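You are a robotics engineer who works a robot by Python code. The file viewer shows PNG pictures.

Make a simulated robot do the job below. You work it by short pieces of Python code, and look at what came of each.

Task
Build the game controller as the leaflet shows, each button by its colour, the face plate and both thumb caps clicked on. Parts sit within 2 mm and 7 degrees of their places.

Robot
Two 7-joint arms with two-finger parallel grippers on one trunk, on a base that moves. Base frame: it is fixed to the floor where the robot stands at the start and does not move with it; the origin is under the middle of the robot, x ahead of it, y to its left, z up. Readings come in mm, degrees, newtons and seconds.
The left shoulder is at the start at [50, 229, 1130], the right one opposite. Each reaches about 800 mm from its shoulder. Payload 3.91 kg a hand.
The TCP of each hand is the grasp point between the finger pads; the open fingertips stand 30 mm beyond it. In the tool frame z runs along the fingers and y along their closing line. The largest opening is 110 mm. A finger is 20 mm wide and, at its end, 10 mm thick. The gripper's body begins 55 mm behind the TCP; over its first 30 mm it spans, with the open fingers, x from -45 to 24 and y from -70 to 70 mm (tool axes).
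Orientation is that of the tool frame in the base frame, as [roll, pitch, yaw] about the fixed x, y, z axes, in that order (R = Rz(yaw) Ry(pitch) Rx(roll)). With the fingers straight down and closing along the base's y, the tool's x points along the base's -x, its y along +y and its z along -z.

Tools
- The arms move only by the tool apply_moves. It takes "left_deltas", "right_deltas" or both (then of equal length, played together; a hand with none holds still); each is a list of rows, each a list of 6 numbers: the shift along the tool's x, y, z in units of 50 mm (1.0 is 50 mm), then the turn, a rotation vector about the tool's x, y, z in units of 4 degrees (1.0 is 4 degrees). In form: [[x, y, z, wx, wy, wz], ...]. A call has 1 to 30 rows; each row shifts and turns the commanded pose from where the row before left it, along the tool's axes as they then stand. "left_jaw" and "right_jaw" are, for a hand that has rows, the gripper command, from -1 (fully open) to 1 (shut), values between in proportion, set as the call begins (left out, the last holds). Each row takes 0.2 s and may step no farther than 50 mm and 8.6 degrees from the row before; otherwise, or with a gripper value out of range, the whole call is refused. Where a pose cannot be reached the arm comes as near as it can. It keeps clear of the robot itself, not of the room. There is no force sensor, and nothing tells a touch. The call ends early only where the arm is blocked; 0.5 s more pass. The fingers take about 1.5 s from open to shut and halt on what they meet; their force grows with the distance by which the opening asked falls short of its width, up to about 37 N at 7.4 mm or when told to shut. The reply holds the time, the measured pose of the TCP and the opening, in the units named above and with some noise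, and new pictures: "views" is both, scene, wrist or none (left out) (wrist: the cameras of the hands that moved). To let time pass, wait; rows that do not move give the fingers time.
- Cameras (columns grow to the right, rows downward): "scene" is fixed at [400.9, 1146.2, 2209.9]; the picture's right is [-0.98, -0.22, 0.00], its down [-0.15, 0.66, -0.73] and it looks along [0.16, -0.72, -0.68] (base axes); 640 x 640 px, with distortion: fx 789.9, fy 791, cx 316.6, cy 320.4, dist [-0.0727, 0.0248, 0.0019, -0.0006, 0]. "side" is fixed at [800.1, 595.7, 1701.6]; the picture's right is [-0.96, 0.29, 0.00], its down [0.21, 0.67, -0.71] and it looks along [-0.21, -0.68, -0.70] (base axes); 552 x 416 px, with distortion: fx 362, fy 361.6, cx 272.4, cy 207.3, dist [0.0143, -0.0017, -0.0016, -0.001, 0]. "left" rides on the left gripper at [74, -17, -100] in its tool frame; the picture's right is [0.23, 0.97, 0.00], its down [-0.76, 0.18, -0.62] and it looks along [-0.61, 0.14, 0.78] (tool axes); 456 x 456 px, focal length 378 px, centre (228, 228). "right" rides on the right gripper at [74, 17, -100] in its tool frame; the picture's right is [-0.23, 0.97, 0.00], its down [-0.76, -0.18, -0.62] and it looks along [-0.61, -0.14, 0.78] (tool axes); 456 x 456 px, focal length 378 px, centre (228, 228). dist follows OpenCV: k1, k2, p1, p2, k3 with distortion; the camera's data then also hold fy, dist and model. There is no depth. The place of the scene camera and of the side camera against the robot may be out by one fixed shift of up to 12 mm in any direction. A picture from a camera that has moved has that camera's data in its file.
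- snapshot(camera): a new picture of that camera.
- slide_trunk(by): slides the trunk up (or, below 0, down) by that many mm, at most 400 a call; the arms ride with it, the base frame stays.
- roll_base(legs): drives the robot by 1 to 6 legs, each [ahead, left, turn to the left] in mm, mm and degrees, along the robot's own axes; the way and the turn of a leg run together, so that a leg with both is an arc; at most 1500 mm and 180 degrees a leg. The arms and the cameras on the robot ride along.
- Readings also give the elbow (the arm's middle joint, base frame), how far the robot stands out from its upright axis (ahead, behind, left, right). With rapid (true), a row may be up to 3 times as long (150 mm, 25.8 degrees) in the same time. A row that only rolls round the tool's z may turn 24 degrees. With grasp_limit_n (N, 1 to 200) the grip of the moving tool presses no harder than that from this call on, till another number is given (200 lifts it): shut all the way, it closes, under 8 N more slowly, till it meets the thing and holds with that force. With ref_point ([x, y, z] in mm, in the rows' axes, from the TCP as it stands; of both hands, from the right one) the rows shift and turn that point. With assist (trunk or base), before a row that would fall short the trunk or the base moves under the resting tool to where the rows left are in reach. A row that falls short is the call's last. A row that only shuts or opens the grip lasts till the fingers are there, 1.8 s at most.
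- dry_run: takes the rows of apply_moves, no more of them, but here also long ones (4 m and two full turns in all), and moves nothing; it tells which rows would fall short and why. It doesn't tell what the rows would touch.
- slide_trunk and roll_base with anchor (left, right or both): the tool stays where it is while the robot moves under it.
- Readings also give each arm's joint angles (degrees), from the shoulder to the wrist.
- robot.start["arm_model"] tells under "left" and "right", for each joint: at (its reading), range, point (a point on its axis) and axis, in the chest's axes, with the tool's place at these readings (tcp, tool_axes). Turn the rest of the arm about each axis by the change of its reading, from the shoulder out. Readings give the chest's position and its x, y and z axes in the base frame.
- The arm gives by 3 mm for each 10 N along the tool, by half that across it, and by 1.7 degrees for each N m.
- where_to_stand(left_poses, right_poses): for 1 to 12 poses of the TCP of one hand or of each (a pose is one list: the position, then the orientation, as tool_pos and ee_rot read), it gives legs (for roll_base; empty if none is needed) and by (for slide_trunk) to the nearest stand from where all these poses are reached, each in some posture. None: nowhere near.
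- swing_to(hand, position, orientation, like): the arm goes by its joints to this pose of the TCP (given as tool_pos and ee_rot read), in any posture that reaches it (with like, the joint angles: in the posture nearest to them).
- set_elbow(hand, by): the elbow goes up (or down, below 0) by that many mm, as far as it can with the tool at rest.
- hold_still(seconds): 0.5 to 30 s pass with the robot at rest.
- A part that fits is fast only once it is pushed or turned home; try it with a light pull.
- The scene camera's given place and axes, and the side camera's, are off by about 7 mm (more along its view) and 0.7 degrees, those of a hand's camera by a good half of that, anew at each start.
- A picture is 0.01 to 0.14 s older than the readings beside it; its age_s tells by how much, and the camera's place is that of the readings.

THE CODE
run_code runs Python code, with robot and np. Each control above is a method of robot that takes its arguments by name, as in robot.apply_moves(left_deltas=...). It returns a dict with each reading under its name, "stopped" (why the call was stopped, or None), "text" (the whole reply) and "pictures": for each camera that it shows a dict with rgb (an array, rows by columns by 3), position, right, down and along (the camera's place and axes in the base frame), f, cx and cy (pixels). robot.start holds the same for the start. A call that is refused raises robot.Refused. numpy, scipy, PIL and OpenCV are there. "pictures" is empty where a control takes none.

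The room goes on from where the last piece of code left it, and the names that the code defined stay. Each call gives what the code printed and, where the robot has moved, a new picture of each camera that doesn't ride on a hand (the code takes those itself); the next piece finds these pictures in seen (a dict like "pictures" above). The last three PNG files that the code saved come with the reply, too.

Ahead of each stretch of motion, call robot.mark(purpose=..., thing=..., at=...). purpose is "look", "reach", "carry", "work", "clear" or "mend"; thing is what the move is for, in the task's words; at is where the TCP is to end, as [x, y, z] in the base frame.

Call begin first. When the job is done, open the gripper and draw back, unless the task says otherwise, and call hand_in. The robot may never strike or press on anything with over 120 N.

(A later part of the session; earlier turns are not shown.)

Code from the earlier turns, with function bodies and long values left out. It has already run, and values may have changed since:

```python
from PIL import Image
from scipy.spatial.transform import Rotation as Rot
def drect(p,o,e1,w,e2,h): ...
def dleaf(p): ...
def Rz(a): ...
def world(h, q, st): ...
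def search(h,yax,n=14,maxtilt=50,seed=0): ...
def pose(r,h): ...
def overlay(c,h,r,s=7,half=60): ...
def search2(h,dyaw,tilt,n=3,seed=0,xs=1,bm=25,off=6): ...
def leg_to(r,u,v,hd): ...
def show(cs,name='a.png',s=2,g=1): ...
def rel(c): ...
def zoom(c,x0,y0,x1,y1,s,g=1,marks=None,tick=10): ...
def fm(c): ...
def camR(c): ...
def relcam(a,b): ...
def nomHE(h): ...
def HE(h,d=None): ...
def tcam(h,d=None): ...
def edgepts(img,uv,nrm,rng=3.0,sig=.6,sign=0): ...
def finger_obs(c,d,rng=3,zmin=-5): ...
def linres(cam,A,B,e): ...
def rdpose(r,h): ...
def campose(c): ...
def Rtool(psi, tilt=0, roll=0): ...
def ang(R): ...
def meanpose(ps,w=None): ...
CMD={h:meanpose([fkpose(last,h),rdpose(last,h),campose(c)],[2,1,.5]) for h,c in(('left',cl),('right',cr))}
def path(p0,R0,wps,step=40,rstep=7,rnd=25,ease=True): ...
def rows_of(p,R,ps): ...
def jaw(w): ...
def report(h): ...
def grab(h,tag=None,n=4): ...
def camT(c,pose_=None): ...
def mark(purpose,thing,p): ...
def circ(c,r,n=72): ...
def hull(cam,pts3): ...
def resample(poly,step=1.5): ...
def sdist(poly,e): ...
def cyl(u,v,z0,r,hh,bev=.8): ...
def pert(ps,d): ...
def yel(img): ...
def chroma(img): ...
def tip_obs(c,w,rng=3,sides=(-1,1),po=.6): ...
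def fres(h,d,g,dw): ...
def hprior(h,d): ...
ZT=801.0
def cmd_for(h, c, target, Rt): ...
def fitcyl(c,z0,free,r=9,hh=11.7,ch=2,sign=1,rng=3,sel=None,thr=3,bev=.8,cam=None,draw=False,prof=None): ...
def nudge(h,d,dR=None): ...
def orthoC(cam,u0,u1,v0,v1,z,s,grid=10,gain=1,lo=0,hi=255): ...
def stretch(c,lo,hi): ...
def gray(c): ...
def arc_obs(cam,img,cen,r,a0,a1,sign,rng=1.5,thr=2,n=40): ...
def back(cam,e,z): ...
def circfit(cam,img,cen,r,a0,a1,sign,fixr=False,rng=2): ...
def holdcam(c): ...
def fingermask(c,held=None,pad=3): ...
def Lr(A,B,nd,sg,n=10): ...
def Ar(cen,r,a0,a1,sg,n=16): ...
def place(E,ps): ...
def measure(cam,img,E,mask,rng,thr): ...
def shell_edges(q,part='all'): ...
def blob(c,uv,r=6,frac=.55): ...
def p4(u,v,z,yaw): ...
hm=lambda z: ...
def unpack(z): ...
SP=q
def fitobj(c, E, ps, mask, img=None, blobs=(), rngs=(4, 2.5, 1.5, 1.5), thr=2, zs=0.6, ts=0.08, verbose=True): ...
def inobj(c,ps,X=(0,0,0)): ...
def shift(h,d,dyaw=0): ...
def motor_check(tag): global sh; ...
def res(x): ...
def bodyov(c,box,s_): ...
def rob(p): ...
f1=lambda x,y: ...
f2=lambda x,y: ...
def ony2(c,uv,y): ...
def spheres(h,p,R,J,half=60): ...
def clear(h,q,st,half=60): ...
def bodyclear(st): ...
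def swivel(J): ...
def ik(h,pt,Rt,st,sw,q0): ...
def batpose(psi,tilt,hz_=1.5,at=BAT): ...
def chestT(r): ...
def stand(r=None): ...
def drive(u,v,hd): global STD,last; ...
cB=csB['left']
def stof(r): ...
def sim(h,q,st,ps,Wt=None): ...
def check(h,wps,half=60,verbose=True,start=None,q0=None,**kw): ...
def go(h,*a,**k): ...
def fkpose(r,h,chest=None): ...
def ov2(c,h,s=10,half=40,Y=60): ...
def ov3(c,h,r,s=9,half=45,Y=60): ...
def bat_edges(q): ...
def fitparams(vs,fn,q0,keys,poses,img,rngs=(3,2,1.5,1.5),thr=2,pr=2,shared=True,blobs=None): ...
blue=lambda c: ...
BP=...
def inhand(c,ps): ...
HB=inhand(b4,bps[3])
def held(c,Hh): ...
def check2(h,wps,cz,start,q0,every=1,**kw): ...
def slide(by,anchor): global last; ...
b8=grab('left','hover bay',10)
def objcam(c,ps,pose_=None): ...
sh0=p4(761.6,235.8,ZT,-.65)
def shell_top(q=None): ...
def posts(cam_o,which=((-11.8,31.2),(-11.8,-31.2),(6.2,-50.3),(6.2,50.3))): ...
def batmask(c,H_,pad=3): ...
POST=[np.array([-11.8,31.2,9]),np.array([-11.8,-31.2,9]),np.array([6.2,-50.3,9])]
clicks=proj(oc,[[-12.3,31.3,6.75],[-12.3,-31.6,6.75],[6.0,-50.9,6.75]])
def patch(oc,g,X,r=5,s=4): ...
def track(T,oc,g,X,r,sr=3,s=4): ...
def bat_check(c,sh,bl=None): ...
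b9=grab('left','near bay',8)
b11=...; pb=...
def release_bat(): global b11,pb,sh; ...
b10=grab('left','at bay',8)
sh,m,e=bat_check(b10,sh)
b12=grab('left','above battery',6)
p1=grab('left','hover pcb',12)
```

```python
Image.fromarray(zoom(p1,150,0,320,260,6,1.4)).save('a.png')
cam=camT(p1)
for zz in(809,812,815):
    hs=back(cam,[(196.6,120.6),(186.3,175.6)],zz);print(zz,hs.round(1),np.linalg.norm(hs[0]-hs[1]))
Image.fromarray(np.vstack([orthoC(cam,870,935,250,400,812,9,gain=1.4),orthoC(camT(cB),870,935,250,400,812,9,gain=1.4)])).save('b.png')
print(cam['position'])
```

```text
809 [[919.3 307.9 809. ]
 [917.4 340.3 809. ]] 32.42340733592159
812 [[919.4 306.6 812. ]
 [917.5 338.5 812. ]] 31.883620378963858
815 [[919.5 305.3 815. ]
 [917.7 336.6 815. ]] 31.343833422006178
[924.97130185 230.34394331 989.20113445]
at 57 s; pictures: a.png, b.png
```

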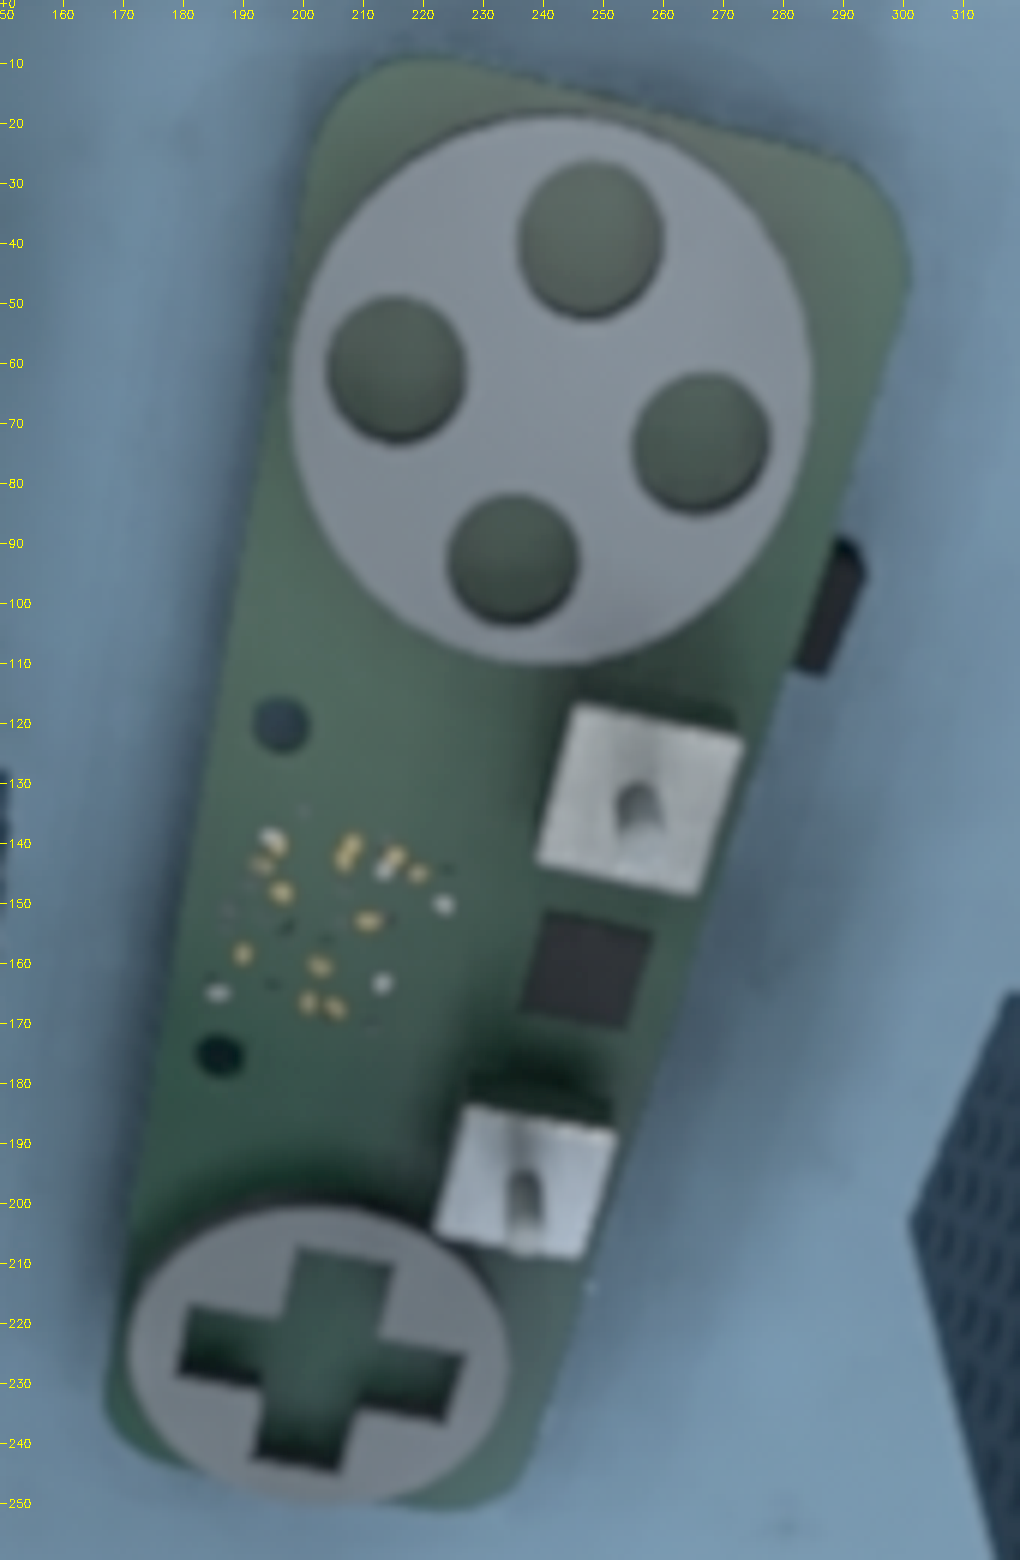

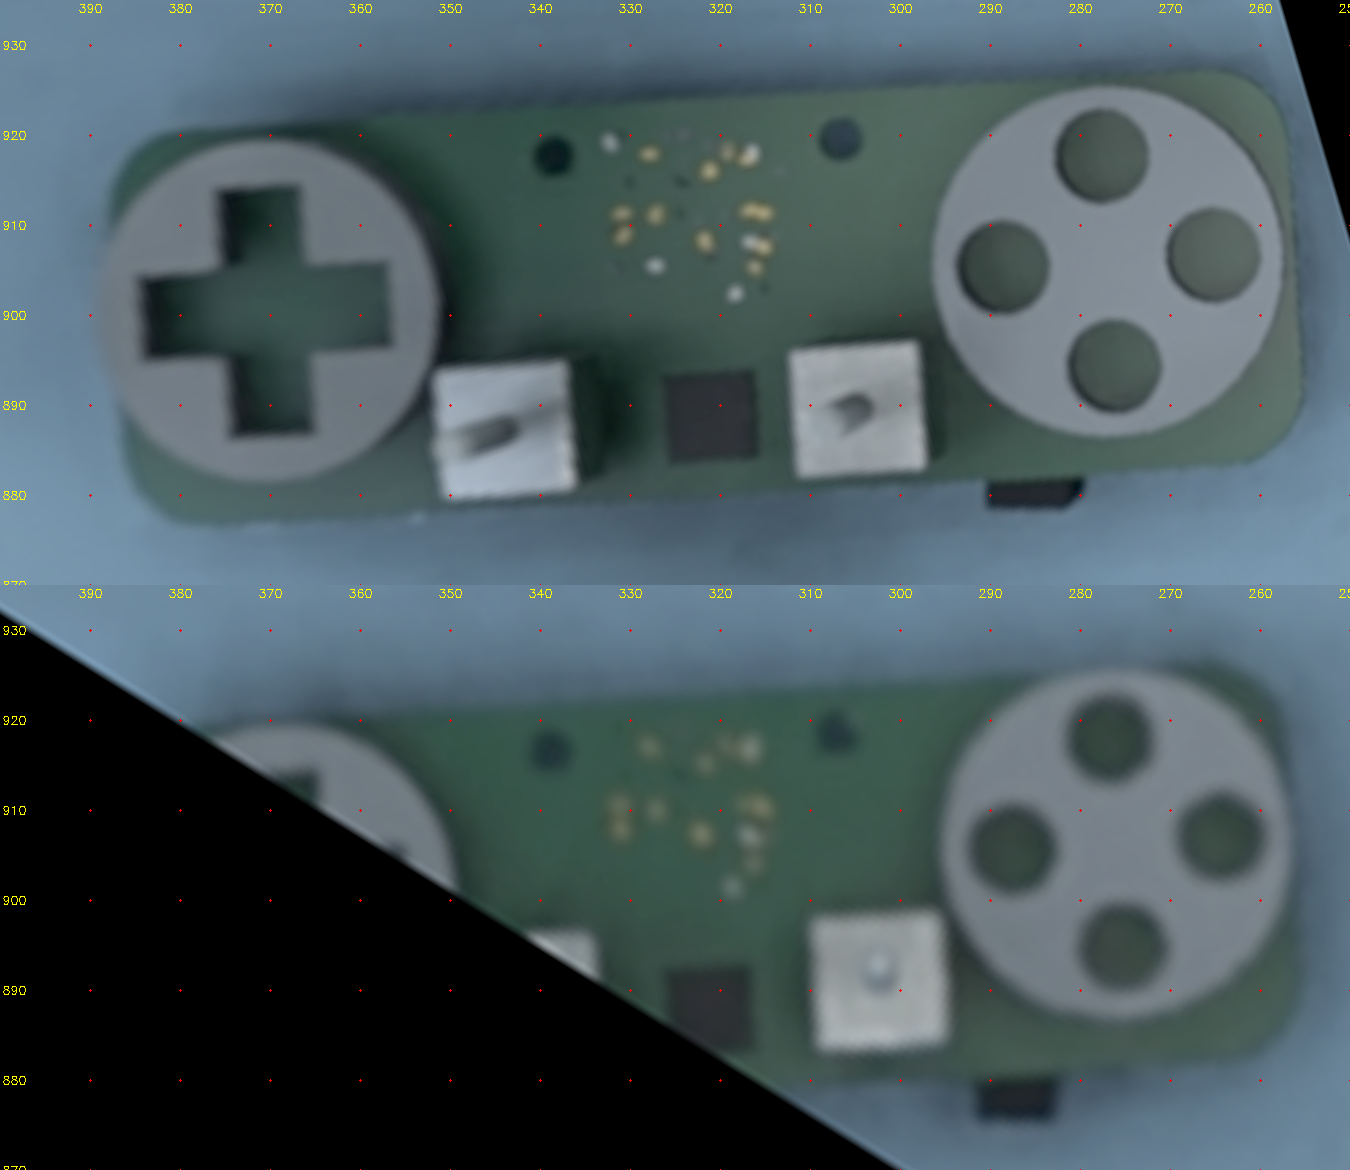

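```python
PP=dict(W=22.,L=65.,ah=16.8,bh=16.15,rh=2.3,ag=1.,bg=45.3,rg=19.,zg=3.,d=11.7,rb=5.,lc=13.5,wc=4.6,as_=-12.,bs=19.,hs=7.,zs=5.)
def pcb_edges(q,parts='obcs'):
    X=np.array([1,0,0]);Y=np.array([0,1,0]);E=[];zg=q['zg']
    if 'o' in parts:
        for s in(-1,1): E+=[Lr([s*q['W'],-55,0],[s*q['W'],55,0],s*X,0,30),Ar([q['ah'],s*q['bh'],0],q['rh'],0,330,0,12)]
        E+=[Lr([-13,-q['L'],0],[-8,-q['L'],0],-Y,0,4),Lr([9,-q['L'],0],[13,-q['L'],0],-Y,0,4)]
    E+=[Ar([q['ag'],-q['bg'],zg],q['rg'],0,350,-1,36),Ar([q['ag'],q['bg'],zg],q['rg'],-200,20,-1,24)]
    if 'b' in parts:
        for da,db in((1,0),(-1,0),(0,1),(0,-1)): E+=[Ar([q['ag']+da*q['d'],-q['bg']+db*q['d'],zg],q['rb'],0,337,1,16)]
    if 'c' in parts:
        C=np.array([q['ag'],q['bg'],zg]);l,w=q['lc'],q['wc']
        for A,B in((X,Y),(Y,X)):
            for s in(-1,1):
                E+=[Lr(C+s*l*A-2.8*B,C+s*l*A+2.8*B,s*A,1,4)]
                for t in(-1,1): E+=[Lr(C+s*6.8*A+t*w*B,C+s*11.5*A+t*w*B,t*B,1,4)]
    if 's' in parts:
        for s in(-1,1):
            C=np.array([q['as_'],s*q['bs'],q['zs']]);h_=q['hs']
            for A,B in((X,Y),(Y,X)):
                for t in(-1,1): E+=[Lr(C+t*h_*A-5*B,C+t*h_*A+5*B,t*A,-1,6)]
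    return np.vstack(E)
rgb=lambda c:c['rgb'].astype(np.float32)
cB['w']=110
PP,pps=fitparams([(c,fingermask(c)) for c in(p1,cB)],pcb_edges,PP,[k for k in PP if k!='bh'],[p4(902,321.8,810.6,3.4)]*2,rgb,pr=1.5)
pcb=pps[0]
tgt=pcb[0]+pcb[1]@[0,17.5,0];yaw=Rot.from_matrix(pcb[1]).as_euler('ZYX',degrees=True)[0];print(tgt,yaw)
go('left',[([tgt[0],tgt[1],858],Rtool(90+yaw)),([tgt[0],tgt[1],839.5],Rtool(90+yaw))],step=18,post=1,rnd=12)
p2=grab('left','at pcb',10)
pcb=fitobj(p2,pcb_edges(PP),pcb,fingermask(p2),img=rgb(p2),zs=1.5);print('tip centre in pcb',inobj(p2,pcb,[0,0,30]).round(2),ang(pcb[1].T@p2['est'][1]).round(2))
Image.fromarray(zoom(p2,110,0,350,290,4,1.4,p2['pts'])).save('a.png')
```

```text
{'W': (22.32, 0.05), 'L': (66.05, 0.14), 'ah': (16.86, 0.08), 'rh': (2.33, 0.05), 'ag': (1.79, 0.04), 'bg': (46.32, 0.09), 'rg': (19.05, 0.05), 'zg': (4.01, 0.15), 'd': (11.54, 0.04), 'rb': (5.14, 0.02), 'lc': (13.73, 0.07), 'wc': (4.7, 0.05), 'as_': (-12.3, 0.07), 'bs': (19.14, 0.07), 'hs': (6.99, 0.04), 'zs': (6.64, 0.18)} rms 0.29
   hover pcb 305 [901.67 322.33 810.47] [ 3.44 -0.01 -0.17]
   after drive 200 [901.04 322.13 810.35] [ 3.52 -0.   -0.04]
[900.61901733 339.79732148 810.41815877] 3.44442941038738
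t 58.4 stopped None w 64.1 q [-17.5, 73.7, -11.6, 112.0, -117.0, 69.8, -18.6] chest [ 398.9  226.2 1232.4]
  cmd [900.6 339.8 839.5] [93.44 -0.    0.  ] | fk-cmd [ 0.9 -2.  -1.2] [ 0.04 -0.12  0.03] | rd-cmd [ 0.1 -0.9 -0.8] [0.06 0.   0.  ]
  clear leaf 75.0 wall 253.0 tab 85.0 sw 4
  fit n 231 rms 0.45 pose [901.32 322.66 809.66] [ 3.4  -0.02 -0.18] sig [0.02 0.04 0.09 0.06 0.08 0.03]
tip centre in pcb [ 0.94 15.51 -1.19] [90.08  0.08  0.04]
at 58 s; pictures: scene, side, a.png
```

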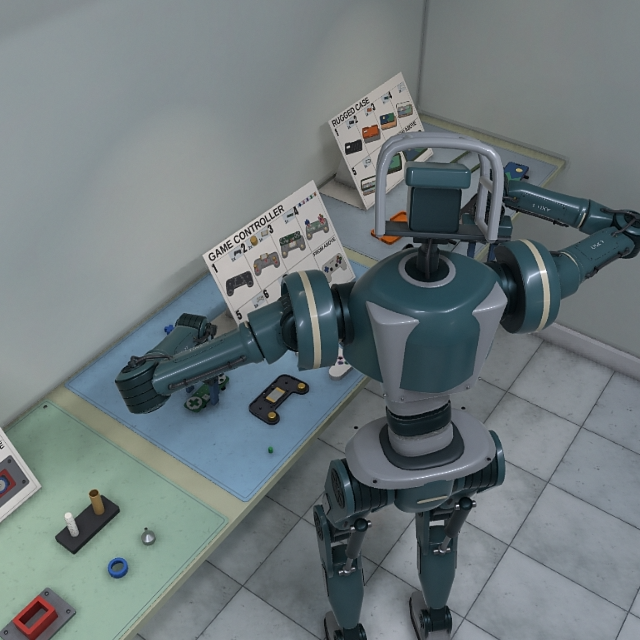

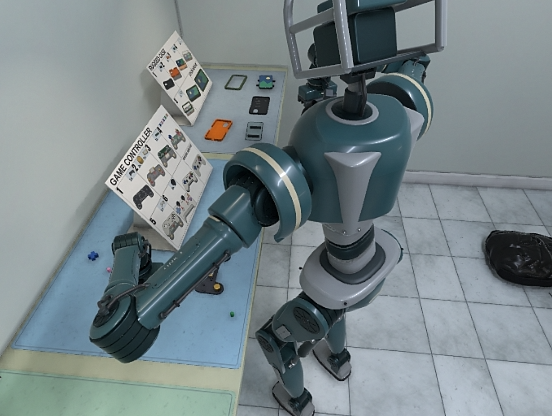

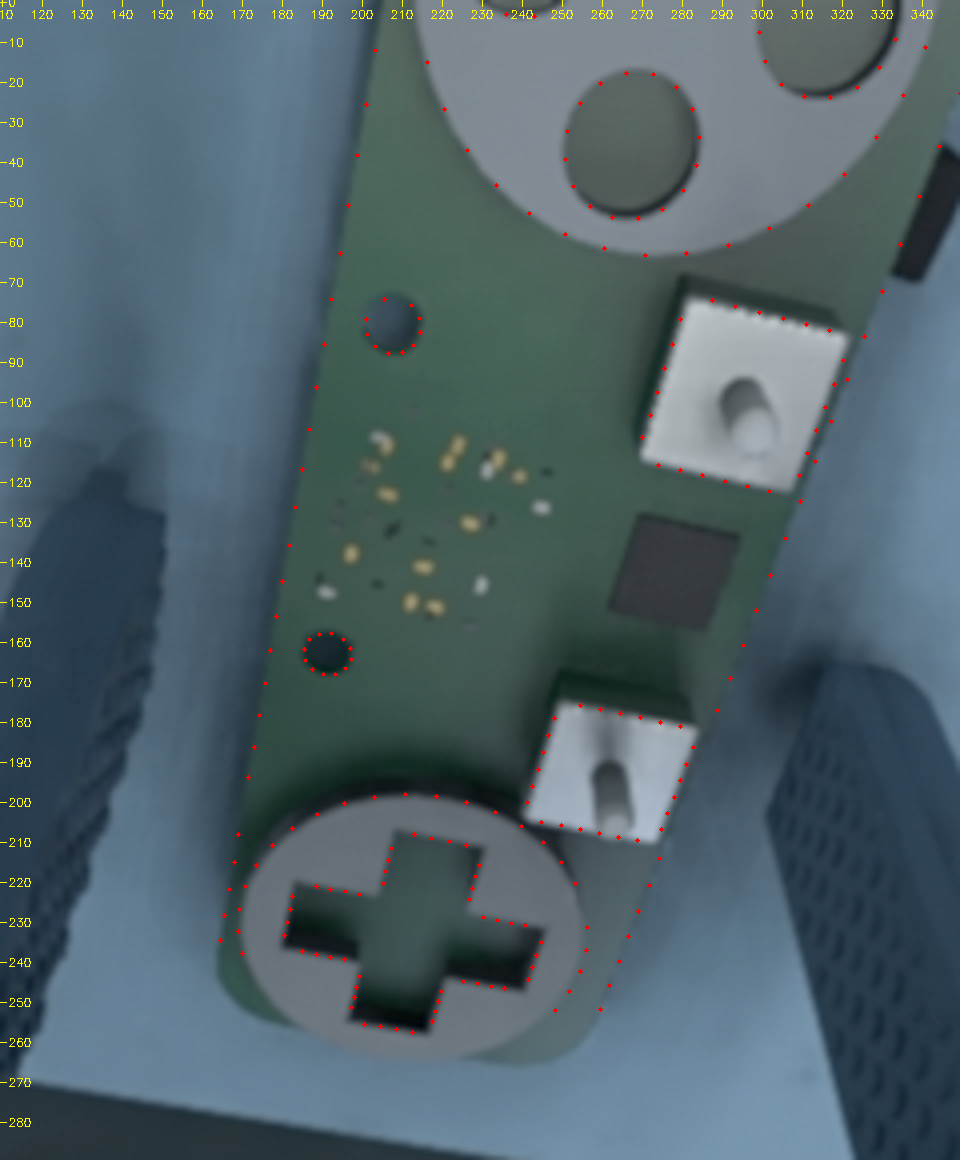

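```python
go('left',[shift('left',pcb[1]@[-.9,2.0,-2.2])],w=50)
p3=grab('left','at pcb2',6);pcb=fitobj(p3,pcb_edges(PP),pcb,fingermask(p3),img=rgb(p3),zs=1.5);t_=inobj(p3,pcb,[0,0,30]);print('tip centre in pcb',t_.round(2))
if t_[2]<-2.2:
    go('left',[],w=0,lim=18,post=1)
    p4_=grab('left','hold pcb',10);pcb=fitobj(p4_,pcb_edges(PP),pcb,fingermask(p4_),img=rgb(p4_),zs=1.5,ts=1);print('tip centre in pcb',inobj(p4_,pcb,[0,0,30]).round(2),ang(pcb[1].T@p4_['est'][1]).round(2))
    Image.fromarray(zoom(p4_,110,0,350,290,4,1.4,p4_['pts'])).save('a.png')
```

```text
t 59.2 stopped None w 52.6 q [-18.4, 74.0, -11.4, 112.0, -117.1, 69.2, -18.5] chest [ 398.8  226.2 1232.4]
  cmd [899.6 341.7 837.3] [93.44 -0.    0.  ] | fk-cmd [ 0.8 -1.1 -1.1] [0.07 0.06 0.03] | rd-cmd [-0.9 -0.8 -0.4] [0.06 0.1  0.  ]
  clear leaf 77.0 wall 255.0 tab 83.0 sw 5
  fit n 226 rms 0.5 pose [901.47 322.9  809.47] [ 3.44 -0.04 -0.08] sig [0.02 0.05 0.1  0.08 0.08 0.03]
tip centre in pcb [-0.48 18.18 -3.08]
t 60.0 stopped None w 43.9 q [-18.1, 73.9, -11.6, 111.9, -117.2, 69.4, -18.6] chest [ 398.8  226.3 1232.4]
  cmd [899.6 341.7 837.3] [93.44 -0.    0.  ] | fk-cmd [ 1.3 -1.1 -1.2] [-0.01  0.18 -0.01] | rd-cmd [ 0.8 -1.   0.2] [0.06 0.   0.  ]
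  clear leaf 77.0 wall 254.0 tab 83.0 sw 5
  fit n 202 rms 0.47 pose [901.57 323.41 810.17] [ 3.4  -0.28 -0.07] sig [0.03 0.05 0.12 0.1  0.22 0.04]
tip centre in pcb [ 0.13 17.37 -3.48] [90.05  0.16  0.28]
at 60 s; pictures: scene, side, a.png
```

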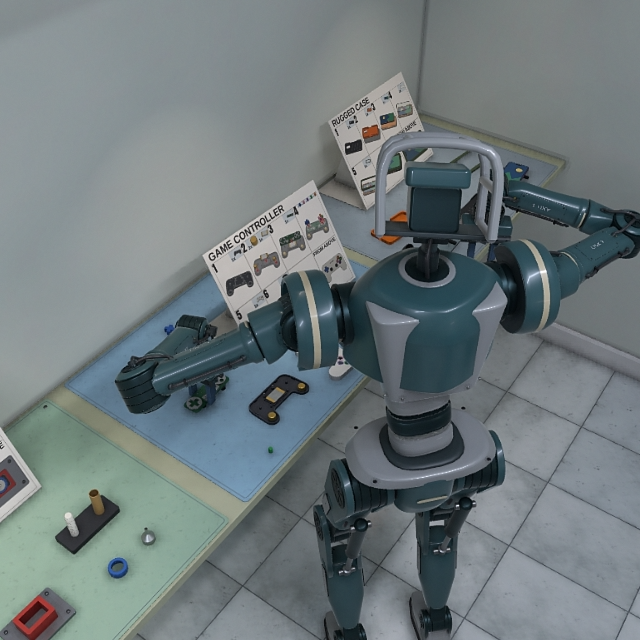

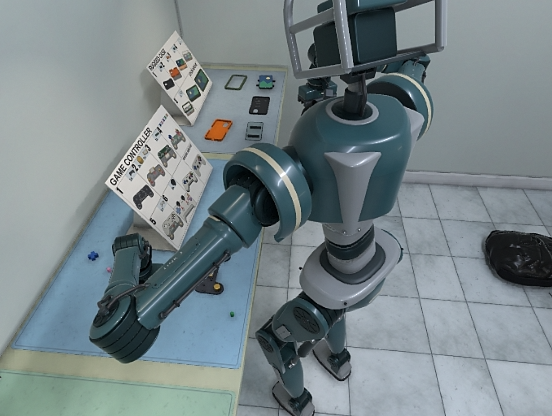

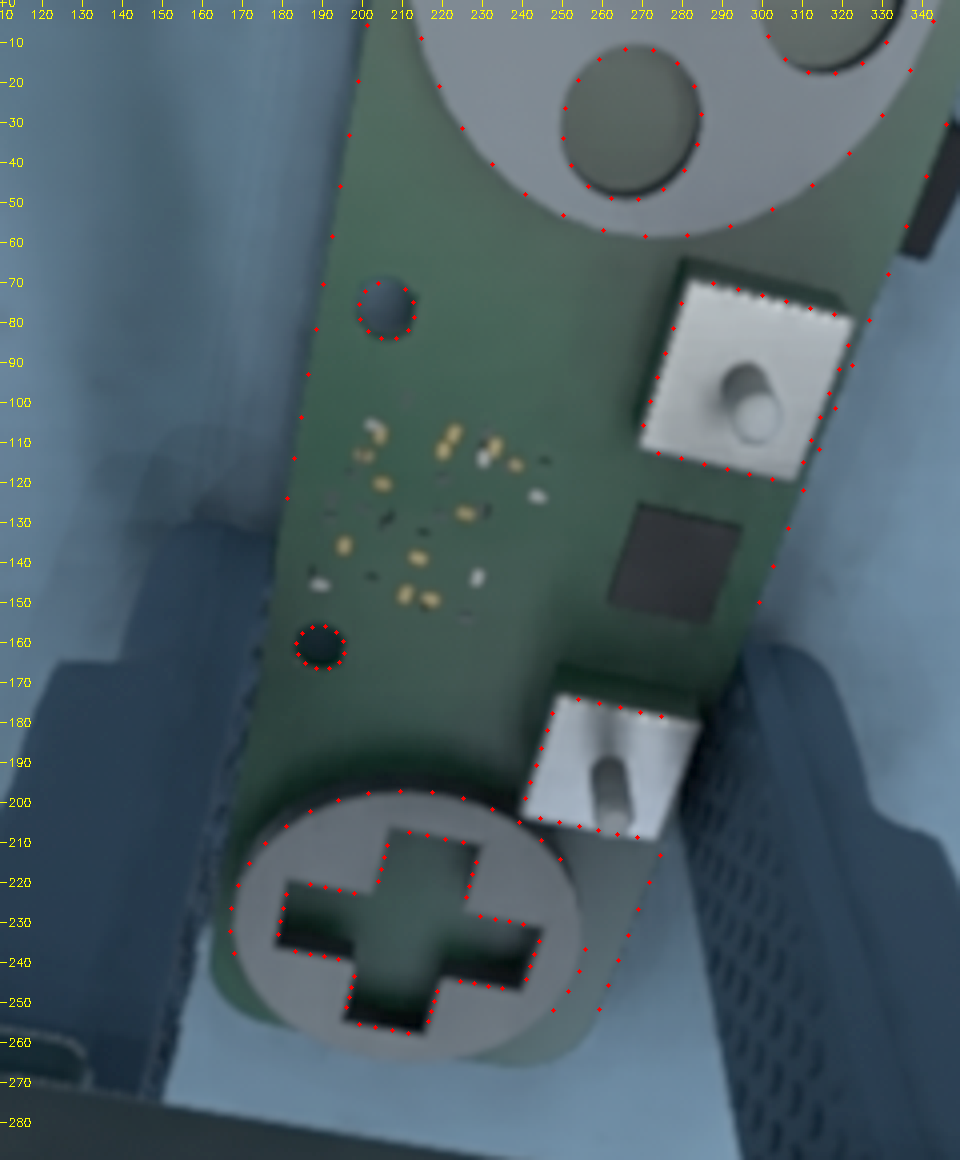

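```python
def pcb_edges(q,parts='obcs'):
    X=np.array([1,0,0]);Y=np.array([0,1,0]);E=[];zg=q['zg'];zc=q['zc']
    if 'o' in parts:
        for s in(-1,1): E+=[Lr([s*q['W'],-55,0],[s*q['W'],55 if s>0 else 8,0],s*X,0,30),Ar([q['ah'],s*q['bh'],0],q['rh'],0,330,0,12)]
        E+=[Lr([-13,-q['L'],0],[-8,-q['L'],0],-Y,0,4),Lr([9,-q['L'],0],[13,-q['L'],0],-Y,0,4)]
    if 'b' in parts:
        E+=[Ar([q['ag'],-q['bg'],zg],q['rg'],0,350,-1,36)]
        for da,db in((1,0),(-1,0),(0,1),(0,-1)): E+=[Ar([q['ag']+da*q['d'],-q['bg']+db*q['d'],zg],q['rb'],0,337,1,16)]
    if 'c' in parts:
        E+=[Ar([q['ac'],q['bc'],zc],q['rc'],-120,30,-1,18)]
        C=np.array([q['ac'],q['bc'],zc]);l,w=q['lc'],q['wc']
        for A,B in((X,Y),(Y,X)):
            for s in(-1,1):
                E+=[Lr(C+s*l*A-2.8*B,C+s*l*A+2.8*B,s*A,1,4)]
                for t in(-1,1): E+=[Lr(C+s*6.8*A+t*w*B,C+s*11.5*A+t*w*B,t*B,1,4)]
    if 's' in parts:
        for s in(-1,1):
            C=np.array([q['as_'],s*q['bs'],q['zs']]);h_=q['hs']
            for A,B in((X,Y),(Y,X)):
                for t in(-1,1): E+=[Lr(C+t*h_*A-5*B,C+t*h_*A+5*B,t*A,-1,6)]
    return np.vstack(E)
PP.update(zc=4.,ac=PP['ag'],bc=PP['bg'],rc=PP['rg'])
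PP,pps=fitparams([(c,fingermask(c)) for c in(p1,cB,p2,p3,p4_)],pcb_edges,PP,[k for k in PP if k!='bh'],[pcb]*5,rgb,pr=1.5)
HP=inhand(p4_,pps[4]);print(HP[0],inobj(p4_,pps[4],[0,0,30]))
Image.fromarray(zoom(p4_,110,0,350,290,4,1.4,p4_['pts'])).save('b.png')
```

```text
{'W': (22.36, 0.03), 'L': (66.13, 0.12), 'ah': (16.95, 0.04), 'rh': (2.47, 0.02), 'ag': (1.9, 0.03), 'bg': (46.33, 0.07), 'rg': (19.14, 0.04), 'zg': (4.03, 0.2), 'd': (11.54, 0.03), 'rb': (5.25, 0.02), 'lc': (13.78, 0.04), 'wc': (4.76, 0.02), 'as_': (-12.28, 0.04), 'bs': (19.15, 0.04), 'hs': (6.87, 0.02), 'zs': (6.91, 0.09), 'zc': (4.42, 0.26), 'ac': (1.81, 0.05), 'bc': (46.03, 0.21), 'rc': (18.66, 0.05)} rms 0.26
   hover pcb 299 [901.59 322.52 809.93] [ 3.34 -0.25 -0.03]
   after drive 210 [901.15 322.11 809.74] [ 3.41 -0.27 -0.1 ]
   at pcb 231 [901.29 322.63 809.46] [ 3.33 -0.26 -0.09]
   at pcb2 225 [901.42 322.88 809.24] [ 3.36 -0.28  0.05]
   hold pcb 204 [901.53 323.38 809.99] [ 3.33 -0.3   0.03]
[17.3886211   0.20161506 26.65887979] [ 0.14698583 17.39246634 -3.32391133]
at 60 s; pictures: b.png
```

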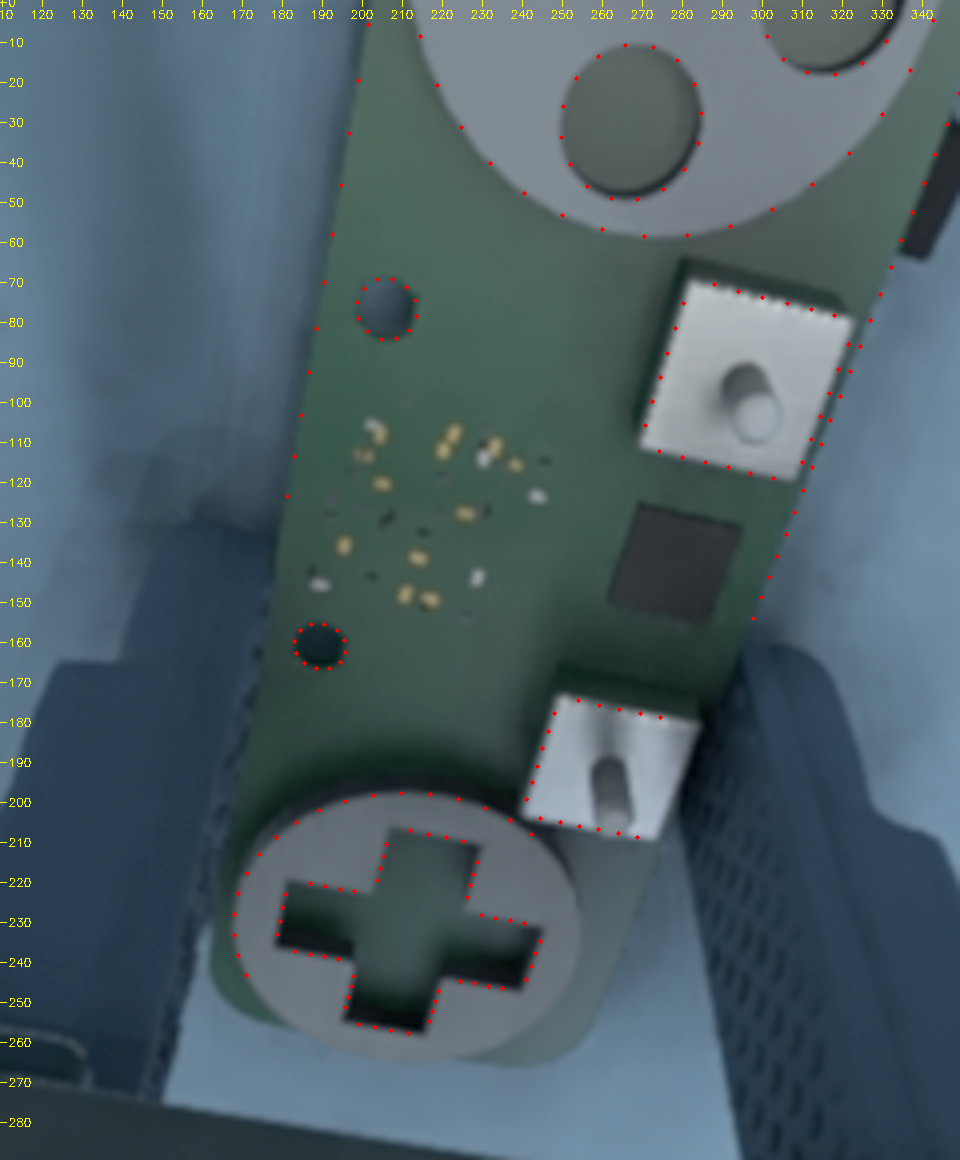

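```python
E=shell_top();sh12=fitobj(b12,E,sh,fingermask(b12),zs=1,ts=.1)
oc=objcam(b12,sh12);print(oc['position'])
Image.fromarray(np.hstack([orthoC(oc,10,34,-26,26,9,18,grid=2,gain=1.4)[:, :],])).save('a.png')
for uv in((244.3,127),(232,191)):
    b_=blob(b12,uv,4);print(b_,[back(oc,b_,zz)[0].round(2) for zz in(14.3,15.5)])
Image.fromarray(orthoC(oc,-58,40,-82,80,6.75,8,hi=190,gain=1.2)).save('b.png')
```

```text
fit n 91 rms 0.18 pose [761.99 236.31 801.86] [-0.65 -0.1   0.08] sig [0.05 0.17 0.25 0.16 0.12 0.06]
[ 45.45906635  27.32063145 199.29410858]
[244.59064829 126.25247641] [array([ 20.46, -16.76,  14.3 ]), array([ 20.62, -16.47,  15.5 ])]
[231.50057129 190.52228237] [array([20.39, 15.24, 14.3 ]), array([20.55, 15.31, 15.5 ])]
at 60 s; pictures: a.png, b.png
```

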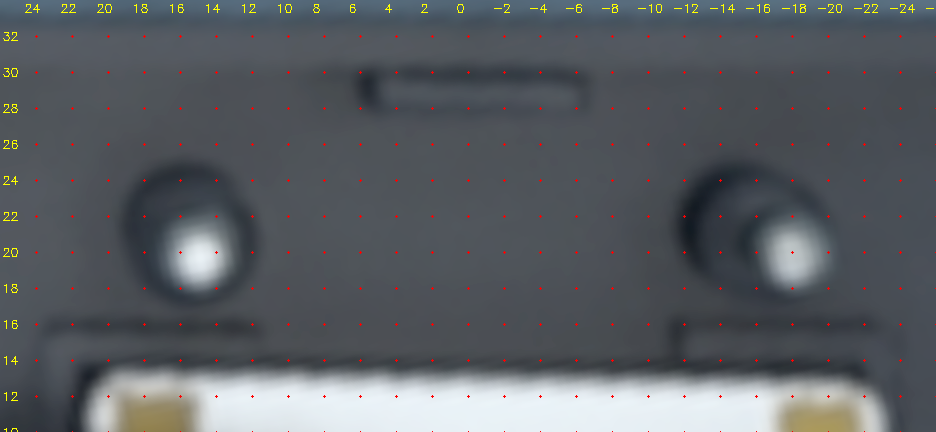

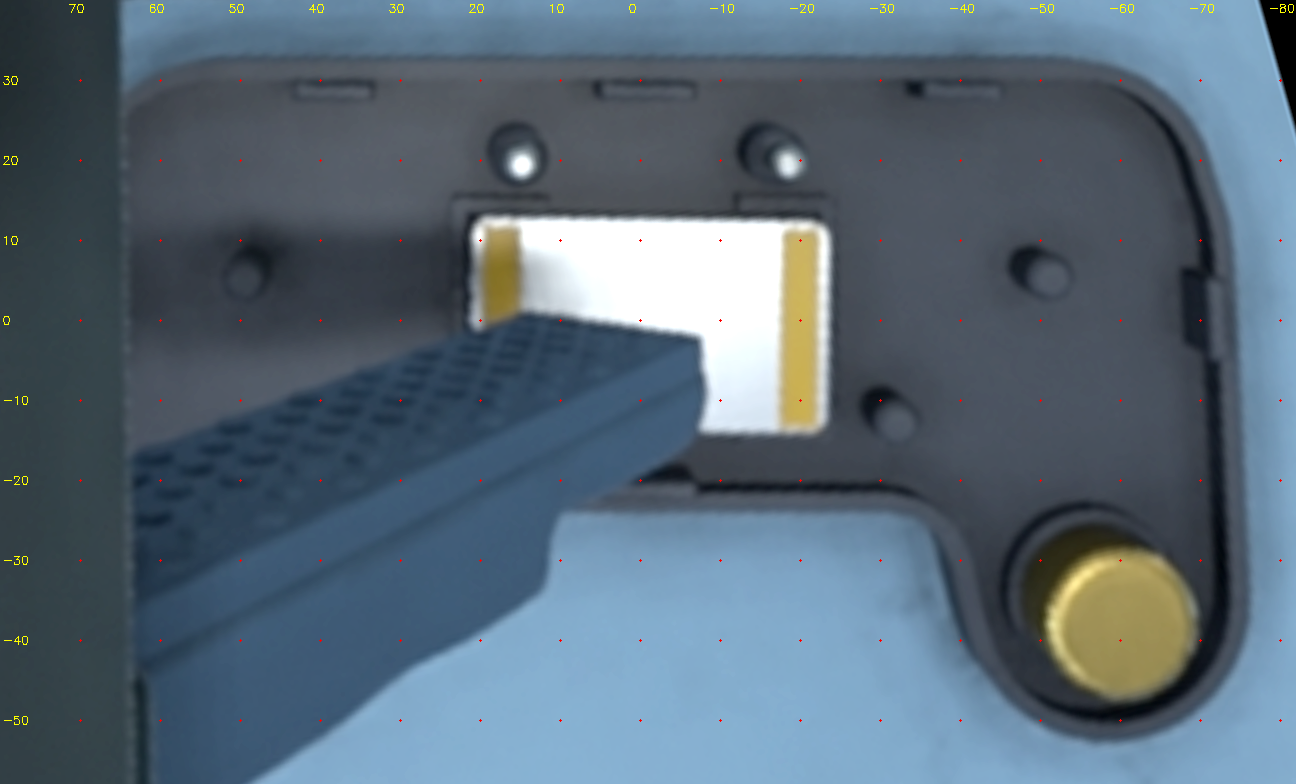

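```python
SP['ap']=21.3
SHW=p4(761.5,236.1,ZT,-.45)
def tool_for(obj,H_): R=obj[1]@H_[1].T; return obj[0]-R@H_[0],R
def on_shell(sh,a,b,z,yaw=0): return sh[0]+sh[1]@np.array([a,b,z],float),sh[1]@Rz(yaw)
HPl=(HP[0],HP[1]@Rot.from_euler('y',.28,degrees=True).as_matrix())
T_=tool_for(on_shell(SHW,SP['ap']-PP['ah'],0,26),HPl);print(T_[0],ang(T_[1]))
mark('carry','circuit board',T_[0]-[0,0,15.4])
p0,R0_=CMD['left']
wp=[(p0+[0,0,28],R0_),(T_[0]+[8,0,14],T_[1]),T_]
go('left',wp,dry=True,step=26,rnd=14)
go('left',wp,step=26,rnd=14,post=1)
p5=grab('left','hover pins',12);show([p5],s=2.5,g=1.5)
```

```text
[766.16068848 253.42531678 853.67682919] [89.67315417  0.05939428  0.01721017]
9 every row is in reach
t 62.2 stopped None w 43.7 q [-5.2, 57.4, -29.0, 132.8, -136.6, 90.4, 1.8] chest [ 398.9  226.3 1232.4]
  cmd [766.2 253.4 853.7] [89.67  0.06  0.02] | fk-cmd [ 0.2 -1.2  0.6] [ 0.38 -0.11 -0.24] | rd-cmd [-1.3 -0.7 -0.4] [ 0.43 -0.06 -0.12]
  clear leaf 119.0 wall 390.0 tab 101.0 sw -22
at 62 s; pictures: scene, side, a.png
```

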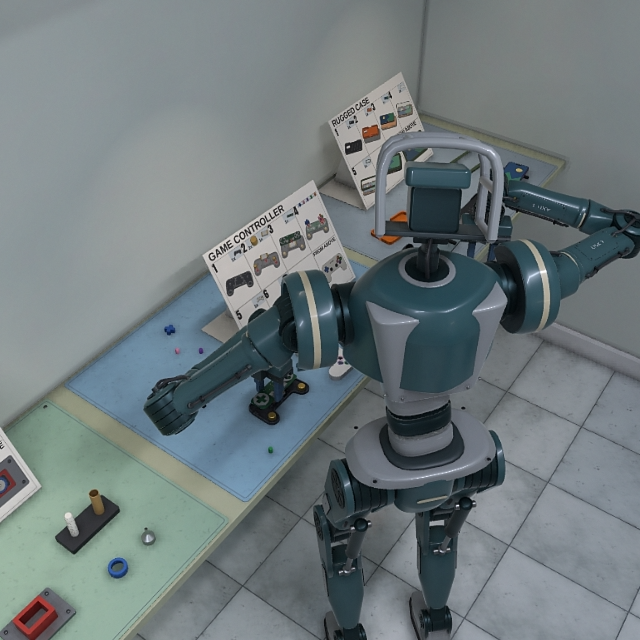

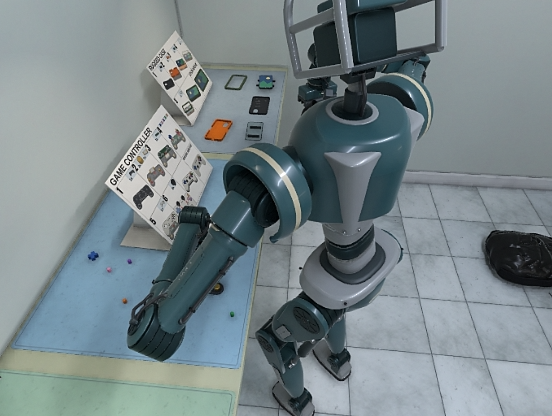

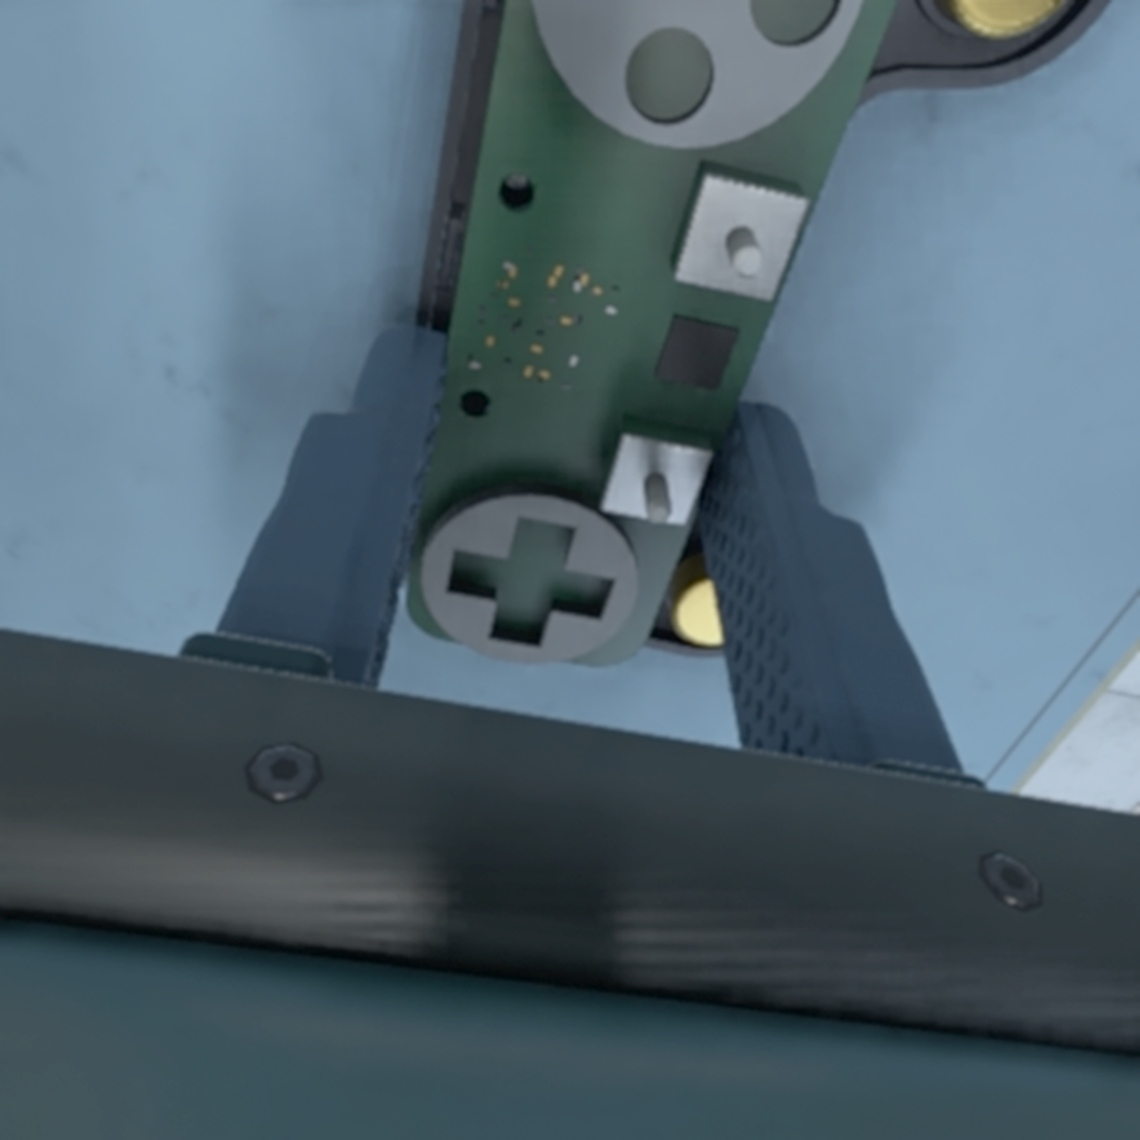

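```python
from scipy.interpolate import splprep,splev
from scipy.ndimage import gaussian_filter1d
ctrl=np.array([(33.1,0),(33.1,-20),(33.1,-40),(33.1,-48),(33.0,-54),(32,-60),(29,-65.2),(24,-69.2),(17,-72),(10,-73.5),(0,-74.4),(-10,-75.1),(-20,-75.8),(-28,-76.2),(-35,-76.3),(-41.2,-75.2),(-47.7,-71),(-51.9,-64.5),(-53,-58.3),(-52.2,-53),(-50,-48.6),(-46,-44.2),(-40,-41),(-32,-38.8),(-27,-36.8),(-24.7,-34),(-24,-30),(-24,-26),(-24,-15),(-24,0)],float)
def dens(P,step=1.5):
    tck,_=splprep(P.T,s=0);Q=np.array(splev(np.linspace(0,1,2000),tck)).T;s_=np.r_[0,np.cumsum(np.linalg.norm(np.diff(Q,axis=0),axis=1))];t=np.arange(0,s_[-1],step)
    return np.stack([np.interp(t,s_,Q[:,k]) for k in(0,1)],1)
def outlineE(P,z,sg=1,mirror=True):
    T=np.gradient(P,axis=0);T/=np.linalg.norm(T,axis=1)[:,None];N=np.stack([-T[:,1],T[:,0]],1);n=len(P)
    E=np.hstack([P,np.full((n,1),z),T,np.zeros((n,1)),N,np.zeros((n,1)),np.full((n,1),sg)])
    return np.vstack([E,E*[1,-1,1,1,-1,1,1,-1,1,1]]) if mirror else E
OUT=dens(ctrl)
vv=[]
for c in(b8,b9,b10):
    oc=objcam(c,sh0);s_,_,_=bat_check(c,sh0,list(zip(POST,clicks)) if c is b8 else None);vv.append((c,s_,batmask(c,HB,2)))
for it in range(2):
    E=outlineE(OUT,SP['zw'],1,False);D_=[]
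    for c,s_,mk in vv:
        oc=objcam(c,s_);E2=E.copy();face=((oc['position'][:2]-E[:,:2])*E[:,6:8]).sum(1);E2[:,9]=np.where(face>0,-1,1)
        e,n,ok=measure(oc,gray(c),E2,mk,2,1.5);d=((back(oc,e,SP['zw'])-E[:,:3])*E[:,6:9]).sum(1);d[~ok|((face>-3)&(face<30))]=np.nan;D_.append(d)
    import warnings;warnings.simplefilter('ignore');d=np.nanmedian(D_,0);k=~np.isnan(d);d=gaussian_filter1d(np.interp(np.arange(len(d)),np.where(k)[0],d[k]),1.2)
    OUT=OUT+E[:,6:8]*d[:,None];print(d[::6].round(2))
def shell_sil(oc,margin=2):
    top=outlineE(OUT,SP['zw']);face=((oc['position'][:2]-top[:,:2])*top[:,6:8]).sum(1);E=top.copy();E[face>0,2]=0
    return E
def pcbmask(c,Hh,pad=3):
    box=np.array([[a,b,z] for a in(-22.5,22.5) for b in(-66,66) for z in(-1.6,0)]+[[a,b,4] for a in(-17,21) for b in(-65,65)])@Hh[1].T+Hh[0];return fingermask(c,box,pad)
def pcb_check(c,sh):
    pc=fitobj(c,pcb_edges(PP),held(c,HP),fingermask(c),img=rgb(c),zs=1,ts=1,verbose=False);print('  in hand',inhand(c,pc)[0].round(2))
    sh=fitobj(c,shell_sil(objcam(c,sh)),sh,pcbmask(c,HP),zs=.7,ts=.1,thr=4)
    hs=[sh[1].T@(pc[0]+pc[1]@[PP['ah'],s*PP['bh'],-1.6]-sh[0]) for s in(-1,1)]
    e=Rot.from_matrix(sh[1].T@pc[1]).as_euler('ZYX',degrees=True);print('  holes in shell',np.round(hs,2).tolist(),e.round(2));return sh,np.mean(hs,0)-[SP['ap'],0,0],e
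sh,m,e=pcb_check(p5,SHW);print(m)
Image.fromarray(zoom(p5,140,0,456,290,4,1.5,p5['pts'])).save('a.png')
```

```text
fit n 50 rms 0.11 pose [761.41 236.08 800.43] [-0.51 -0.01  0.01] sig [0.05 0.1  0.17 0.09 0.09 0.08]
   post res [array([0.1, 0.1]), array([-0.2, -0.1]), array([-0.,  0.])]
battery in shell [-1.21  4.87 24.41] [-0.22  0.32 -0.41] refit [-1.34  4.8  24.42] [ 0.06  0.2  -0.47] corner [-1.08  4.43 27.68]
[0.79, 0.98, 0.98]
  fit n 48 rms 0.12 pose [761.47 236.29 799.95] [-0.53 -0.03  0.  ] sig [0.06 0.09 0.15 0.09 0.09 0.09]
   post res [array([ 0.2, -0.1]), array([-0., -0.]), array([0. , 0.3])]
battery in shell [0.08 0.26 9.54] [-0.16  0.32 -0.41] refit [-0.05  0.19  9.55] [ 0.14  0.16 -0.48] corner [ 0.21 -0.18 12.81]
[0.79, 0.98, 0.99]
  fit n 50 rms 0.09 pose [761.64 235.51 800.71] [-0.44 -0.02  0.  ] sig [0.05 0.08 0.14 0.09 0.09 0.08]
   post res [array([ 0.2, -0. ]), array([-0.1, -0. ]), array([0., 0.])]
battery in shell [0.25 0.31 6.87] [ 0.14  0.06 -0.05] refit [0.11 0.25 6.89] [ 0.41 -0.04 -0.11] corner [ 0.37 -0.15 10.13]
[-0.05 -0.05 -0.   -0.    0.03  0.03  0.09  0.16  0.59  0.56  0.55  0.29  0.14 -0.1  -0.1   0.07  0.01  0.01 -0.07 -0.02 -0.06 -0.22  0.16  0.05  0.03  0.03  0.03]
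[-0.   -0.   -0.   -0.02 -0.02 -0.02 -0.   -0.    0.01 -0.03  0.    0.02 -0.02  0.   -0.03  0.02  0.    0.    0.    0.    0.01 -0.01  0.06  0.01  0.    0.    0.  ]
  in hand [17.43  0.16 26.6 ]
  fit n 63 rms 0.19 pose [761.78 236.39 799.9 ] [-0.66  0.01 -0.04] sig [0.04 0.08 0.17 0.08 0.1  0.1 ]
  holes in shell [[21.11, -17.24, 26.08], [20.78, 15.05, 26.0]] [ 0.59 -0.6  -0.15]
[-0.35810912 -1.0957697  26.03916885]
at 62 s; pictures: a.png
```

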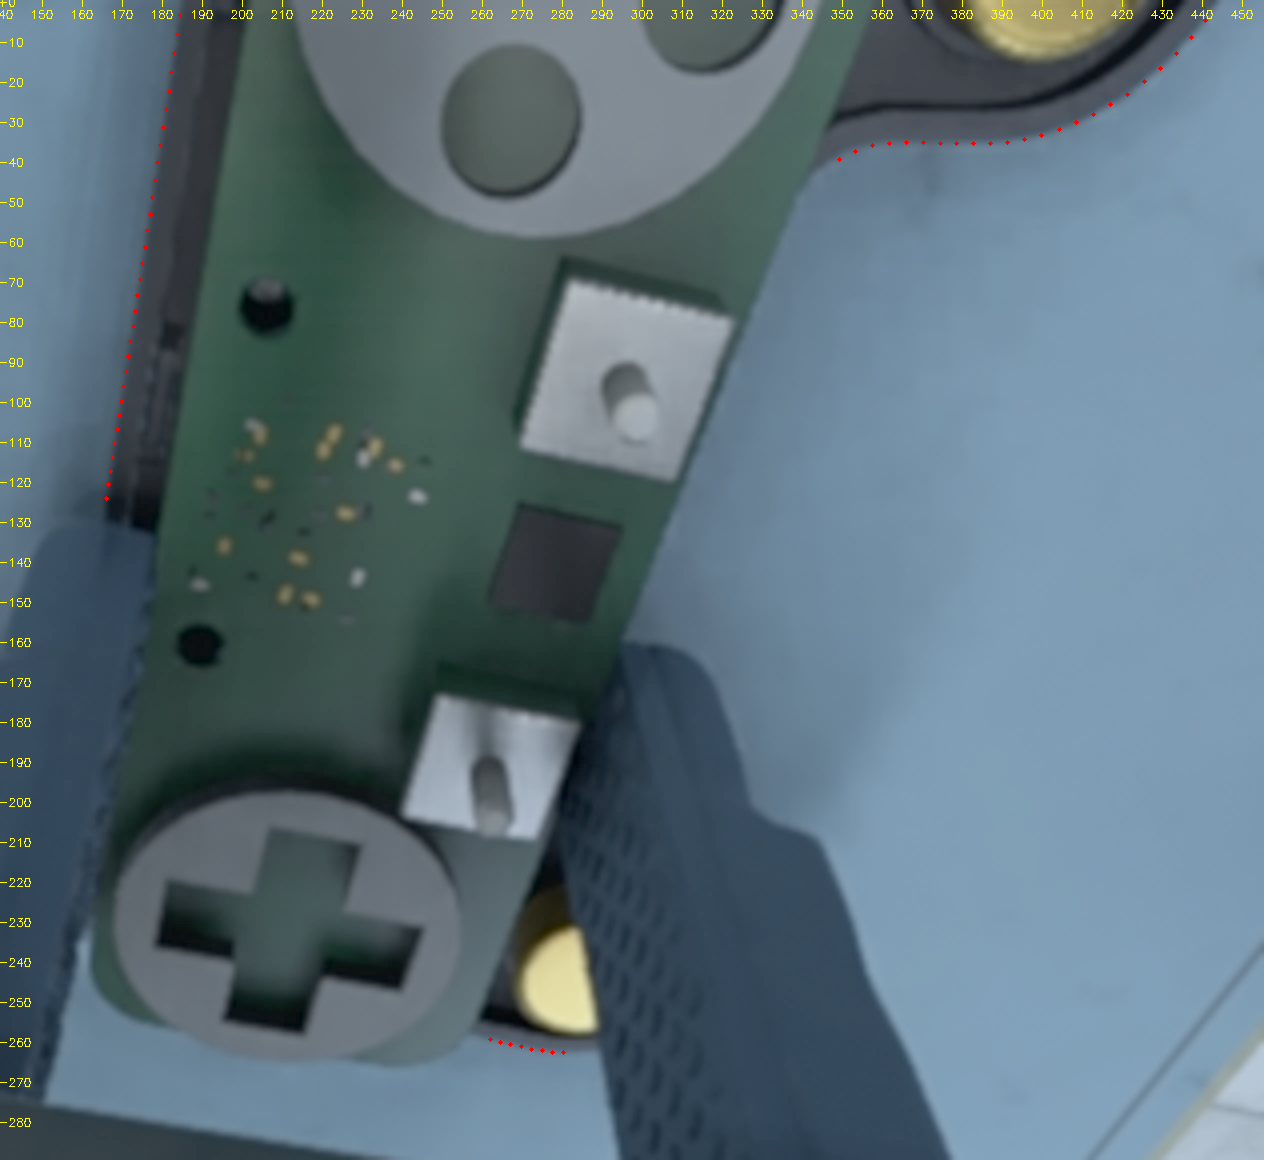

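```python
def correct(h,c,sh,X_now,X_want,dyaw=0):
    # shift/turn the command so that the held point (given in sh's frame) goes to X_want
    p,R=c['est'];W0=sh[0]+sh[1]@np.array(X_now,float);W1=sh[0]+sh[1]@np.array(X_want,float)
    pn=W1+Rz(dyaw)@(p-W0);return shift(h,pn-p,dyaw)
go('left',[correct('left',p5,sh,m+[SP['ap'],0,0],[SP['ap'],0,18.5],-e[0]*.8)],step=4,post=1)
p6=grab('left','near pins',12);sh,m,e=pcb_check(p6,sh);print(m)
Image.fromarray(np.hstack([zoom(p6,186,56,226,96,16,2),zoom(p6,170,141,210,181,16,2)])).save('a.png')
```

```text
t 63.2 stopped None w 43.7 q [-5.6, 57.2, -29.7, 131.6, -137.3, 89.2, 0.8] chest [ 398.8  226.2 1232.4]
  cmd [766.7 254.7 846.1] [89.2   0.06  0.02] | fk-cmd [-0.3 -1.1 -0.2] [ 0.31  0.03 -0.04] | rd-cmd [-1.2 -1.7  0.3] [ 0.3  -0.06 -0.12]
  clear leaf 116.0 wall 389.0 tab 93.0 sw -21
  in hand [17.44  0.16 26.57]
  fit n 76 rms 0.65 pose [761.54 236.21 799.98] [-0.76 -0.04 -1.39] sig [0.04 0.08 0.13 0.1  0.1  0.11]
  holes in shell [[21.24, -16.66, 17.9], [21.16, 15.63, 18.63]] [ 0.14 -0.33  1.28]
[-0.10237222 -0.51841847 18.26680557]
at 63 s; pictures: scene, side, a.png
```

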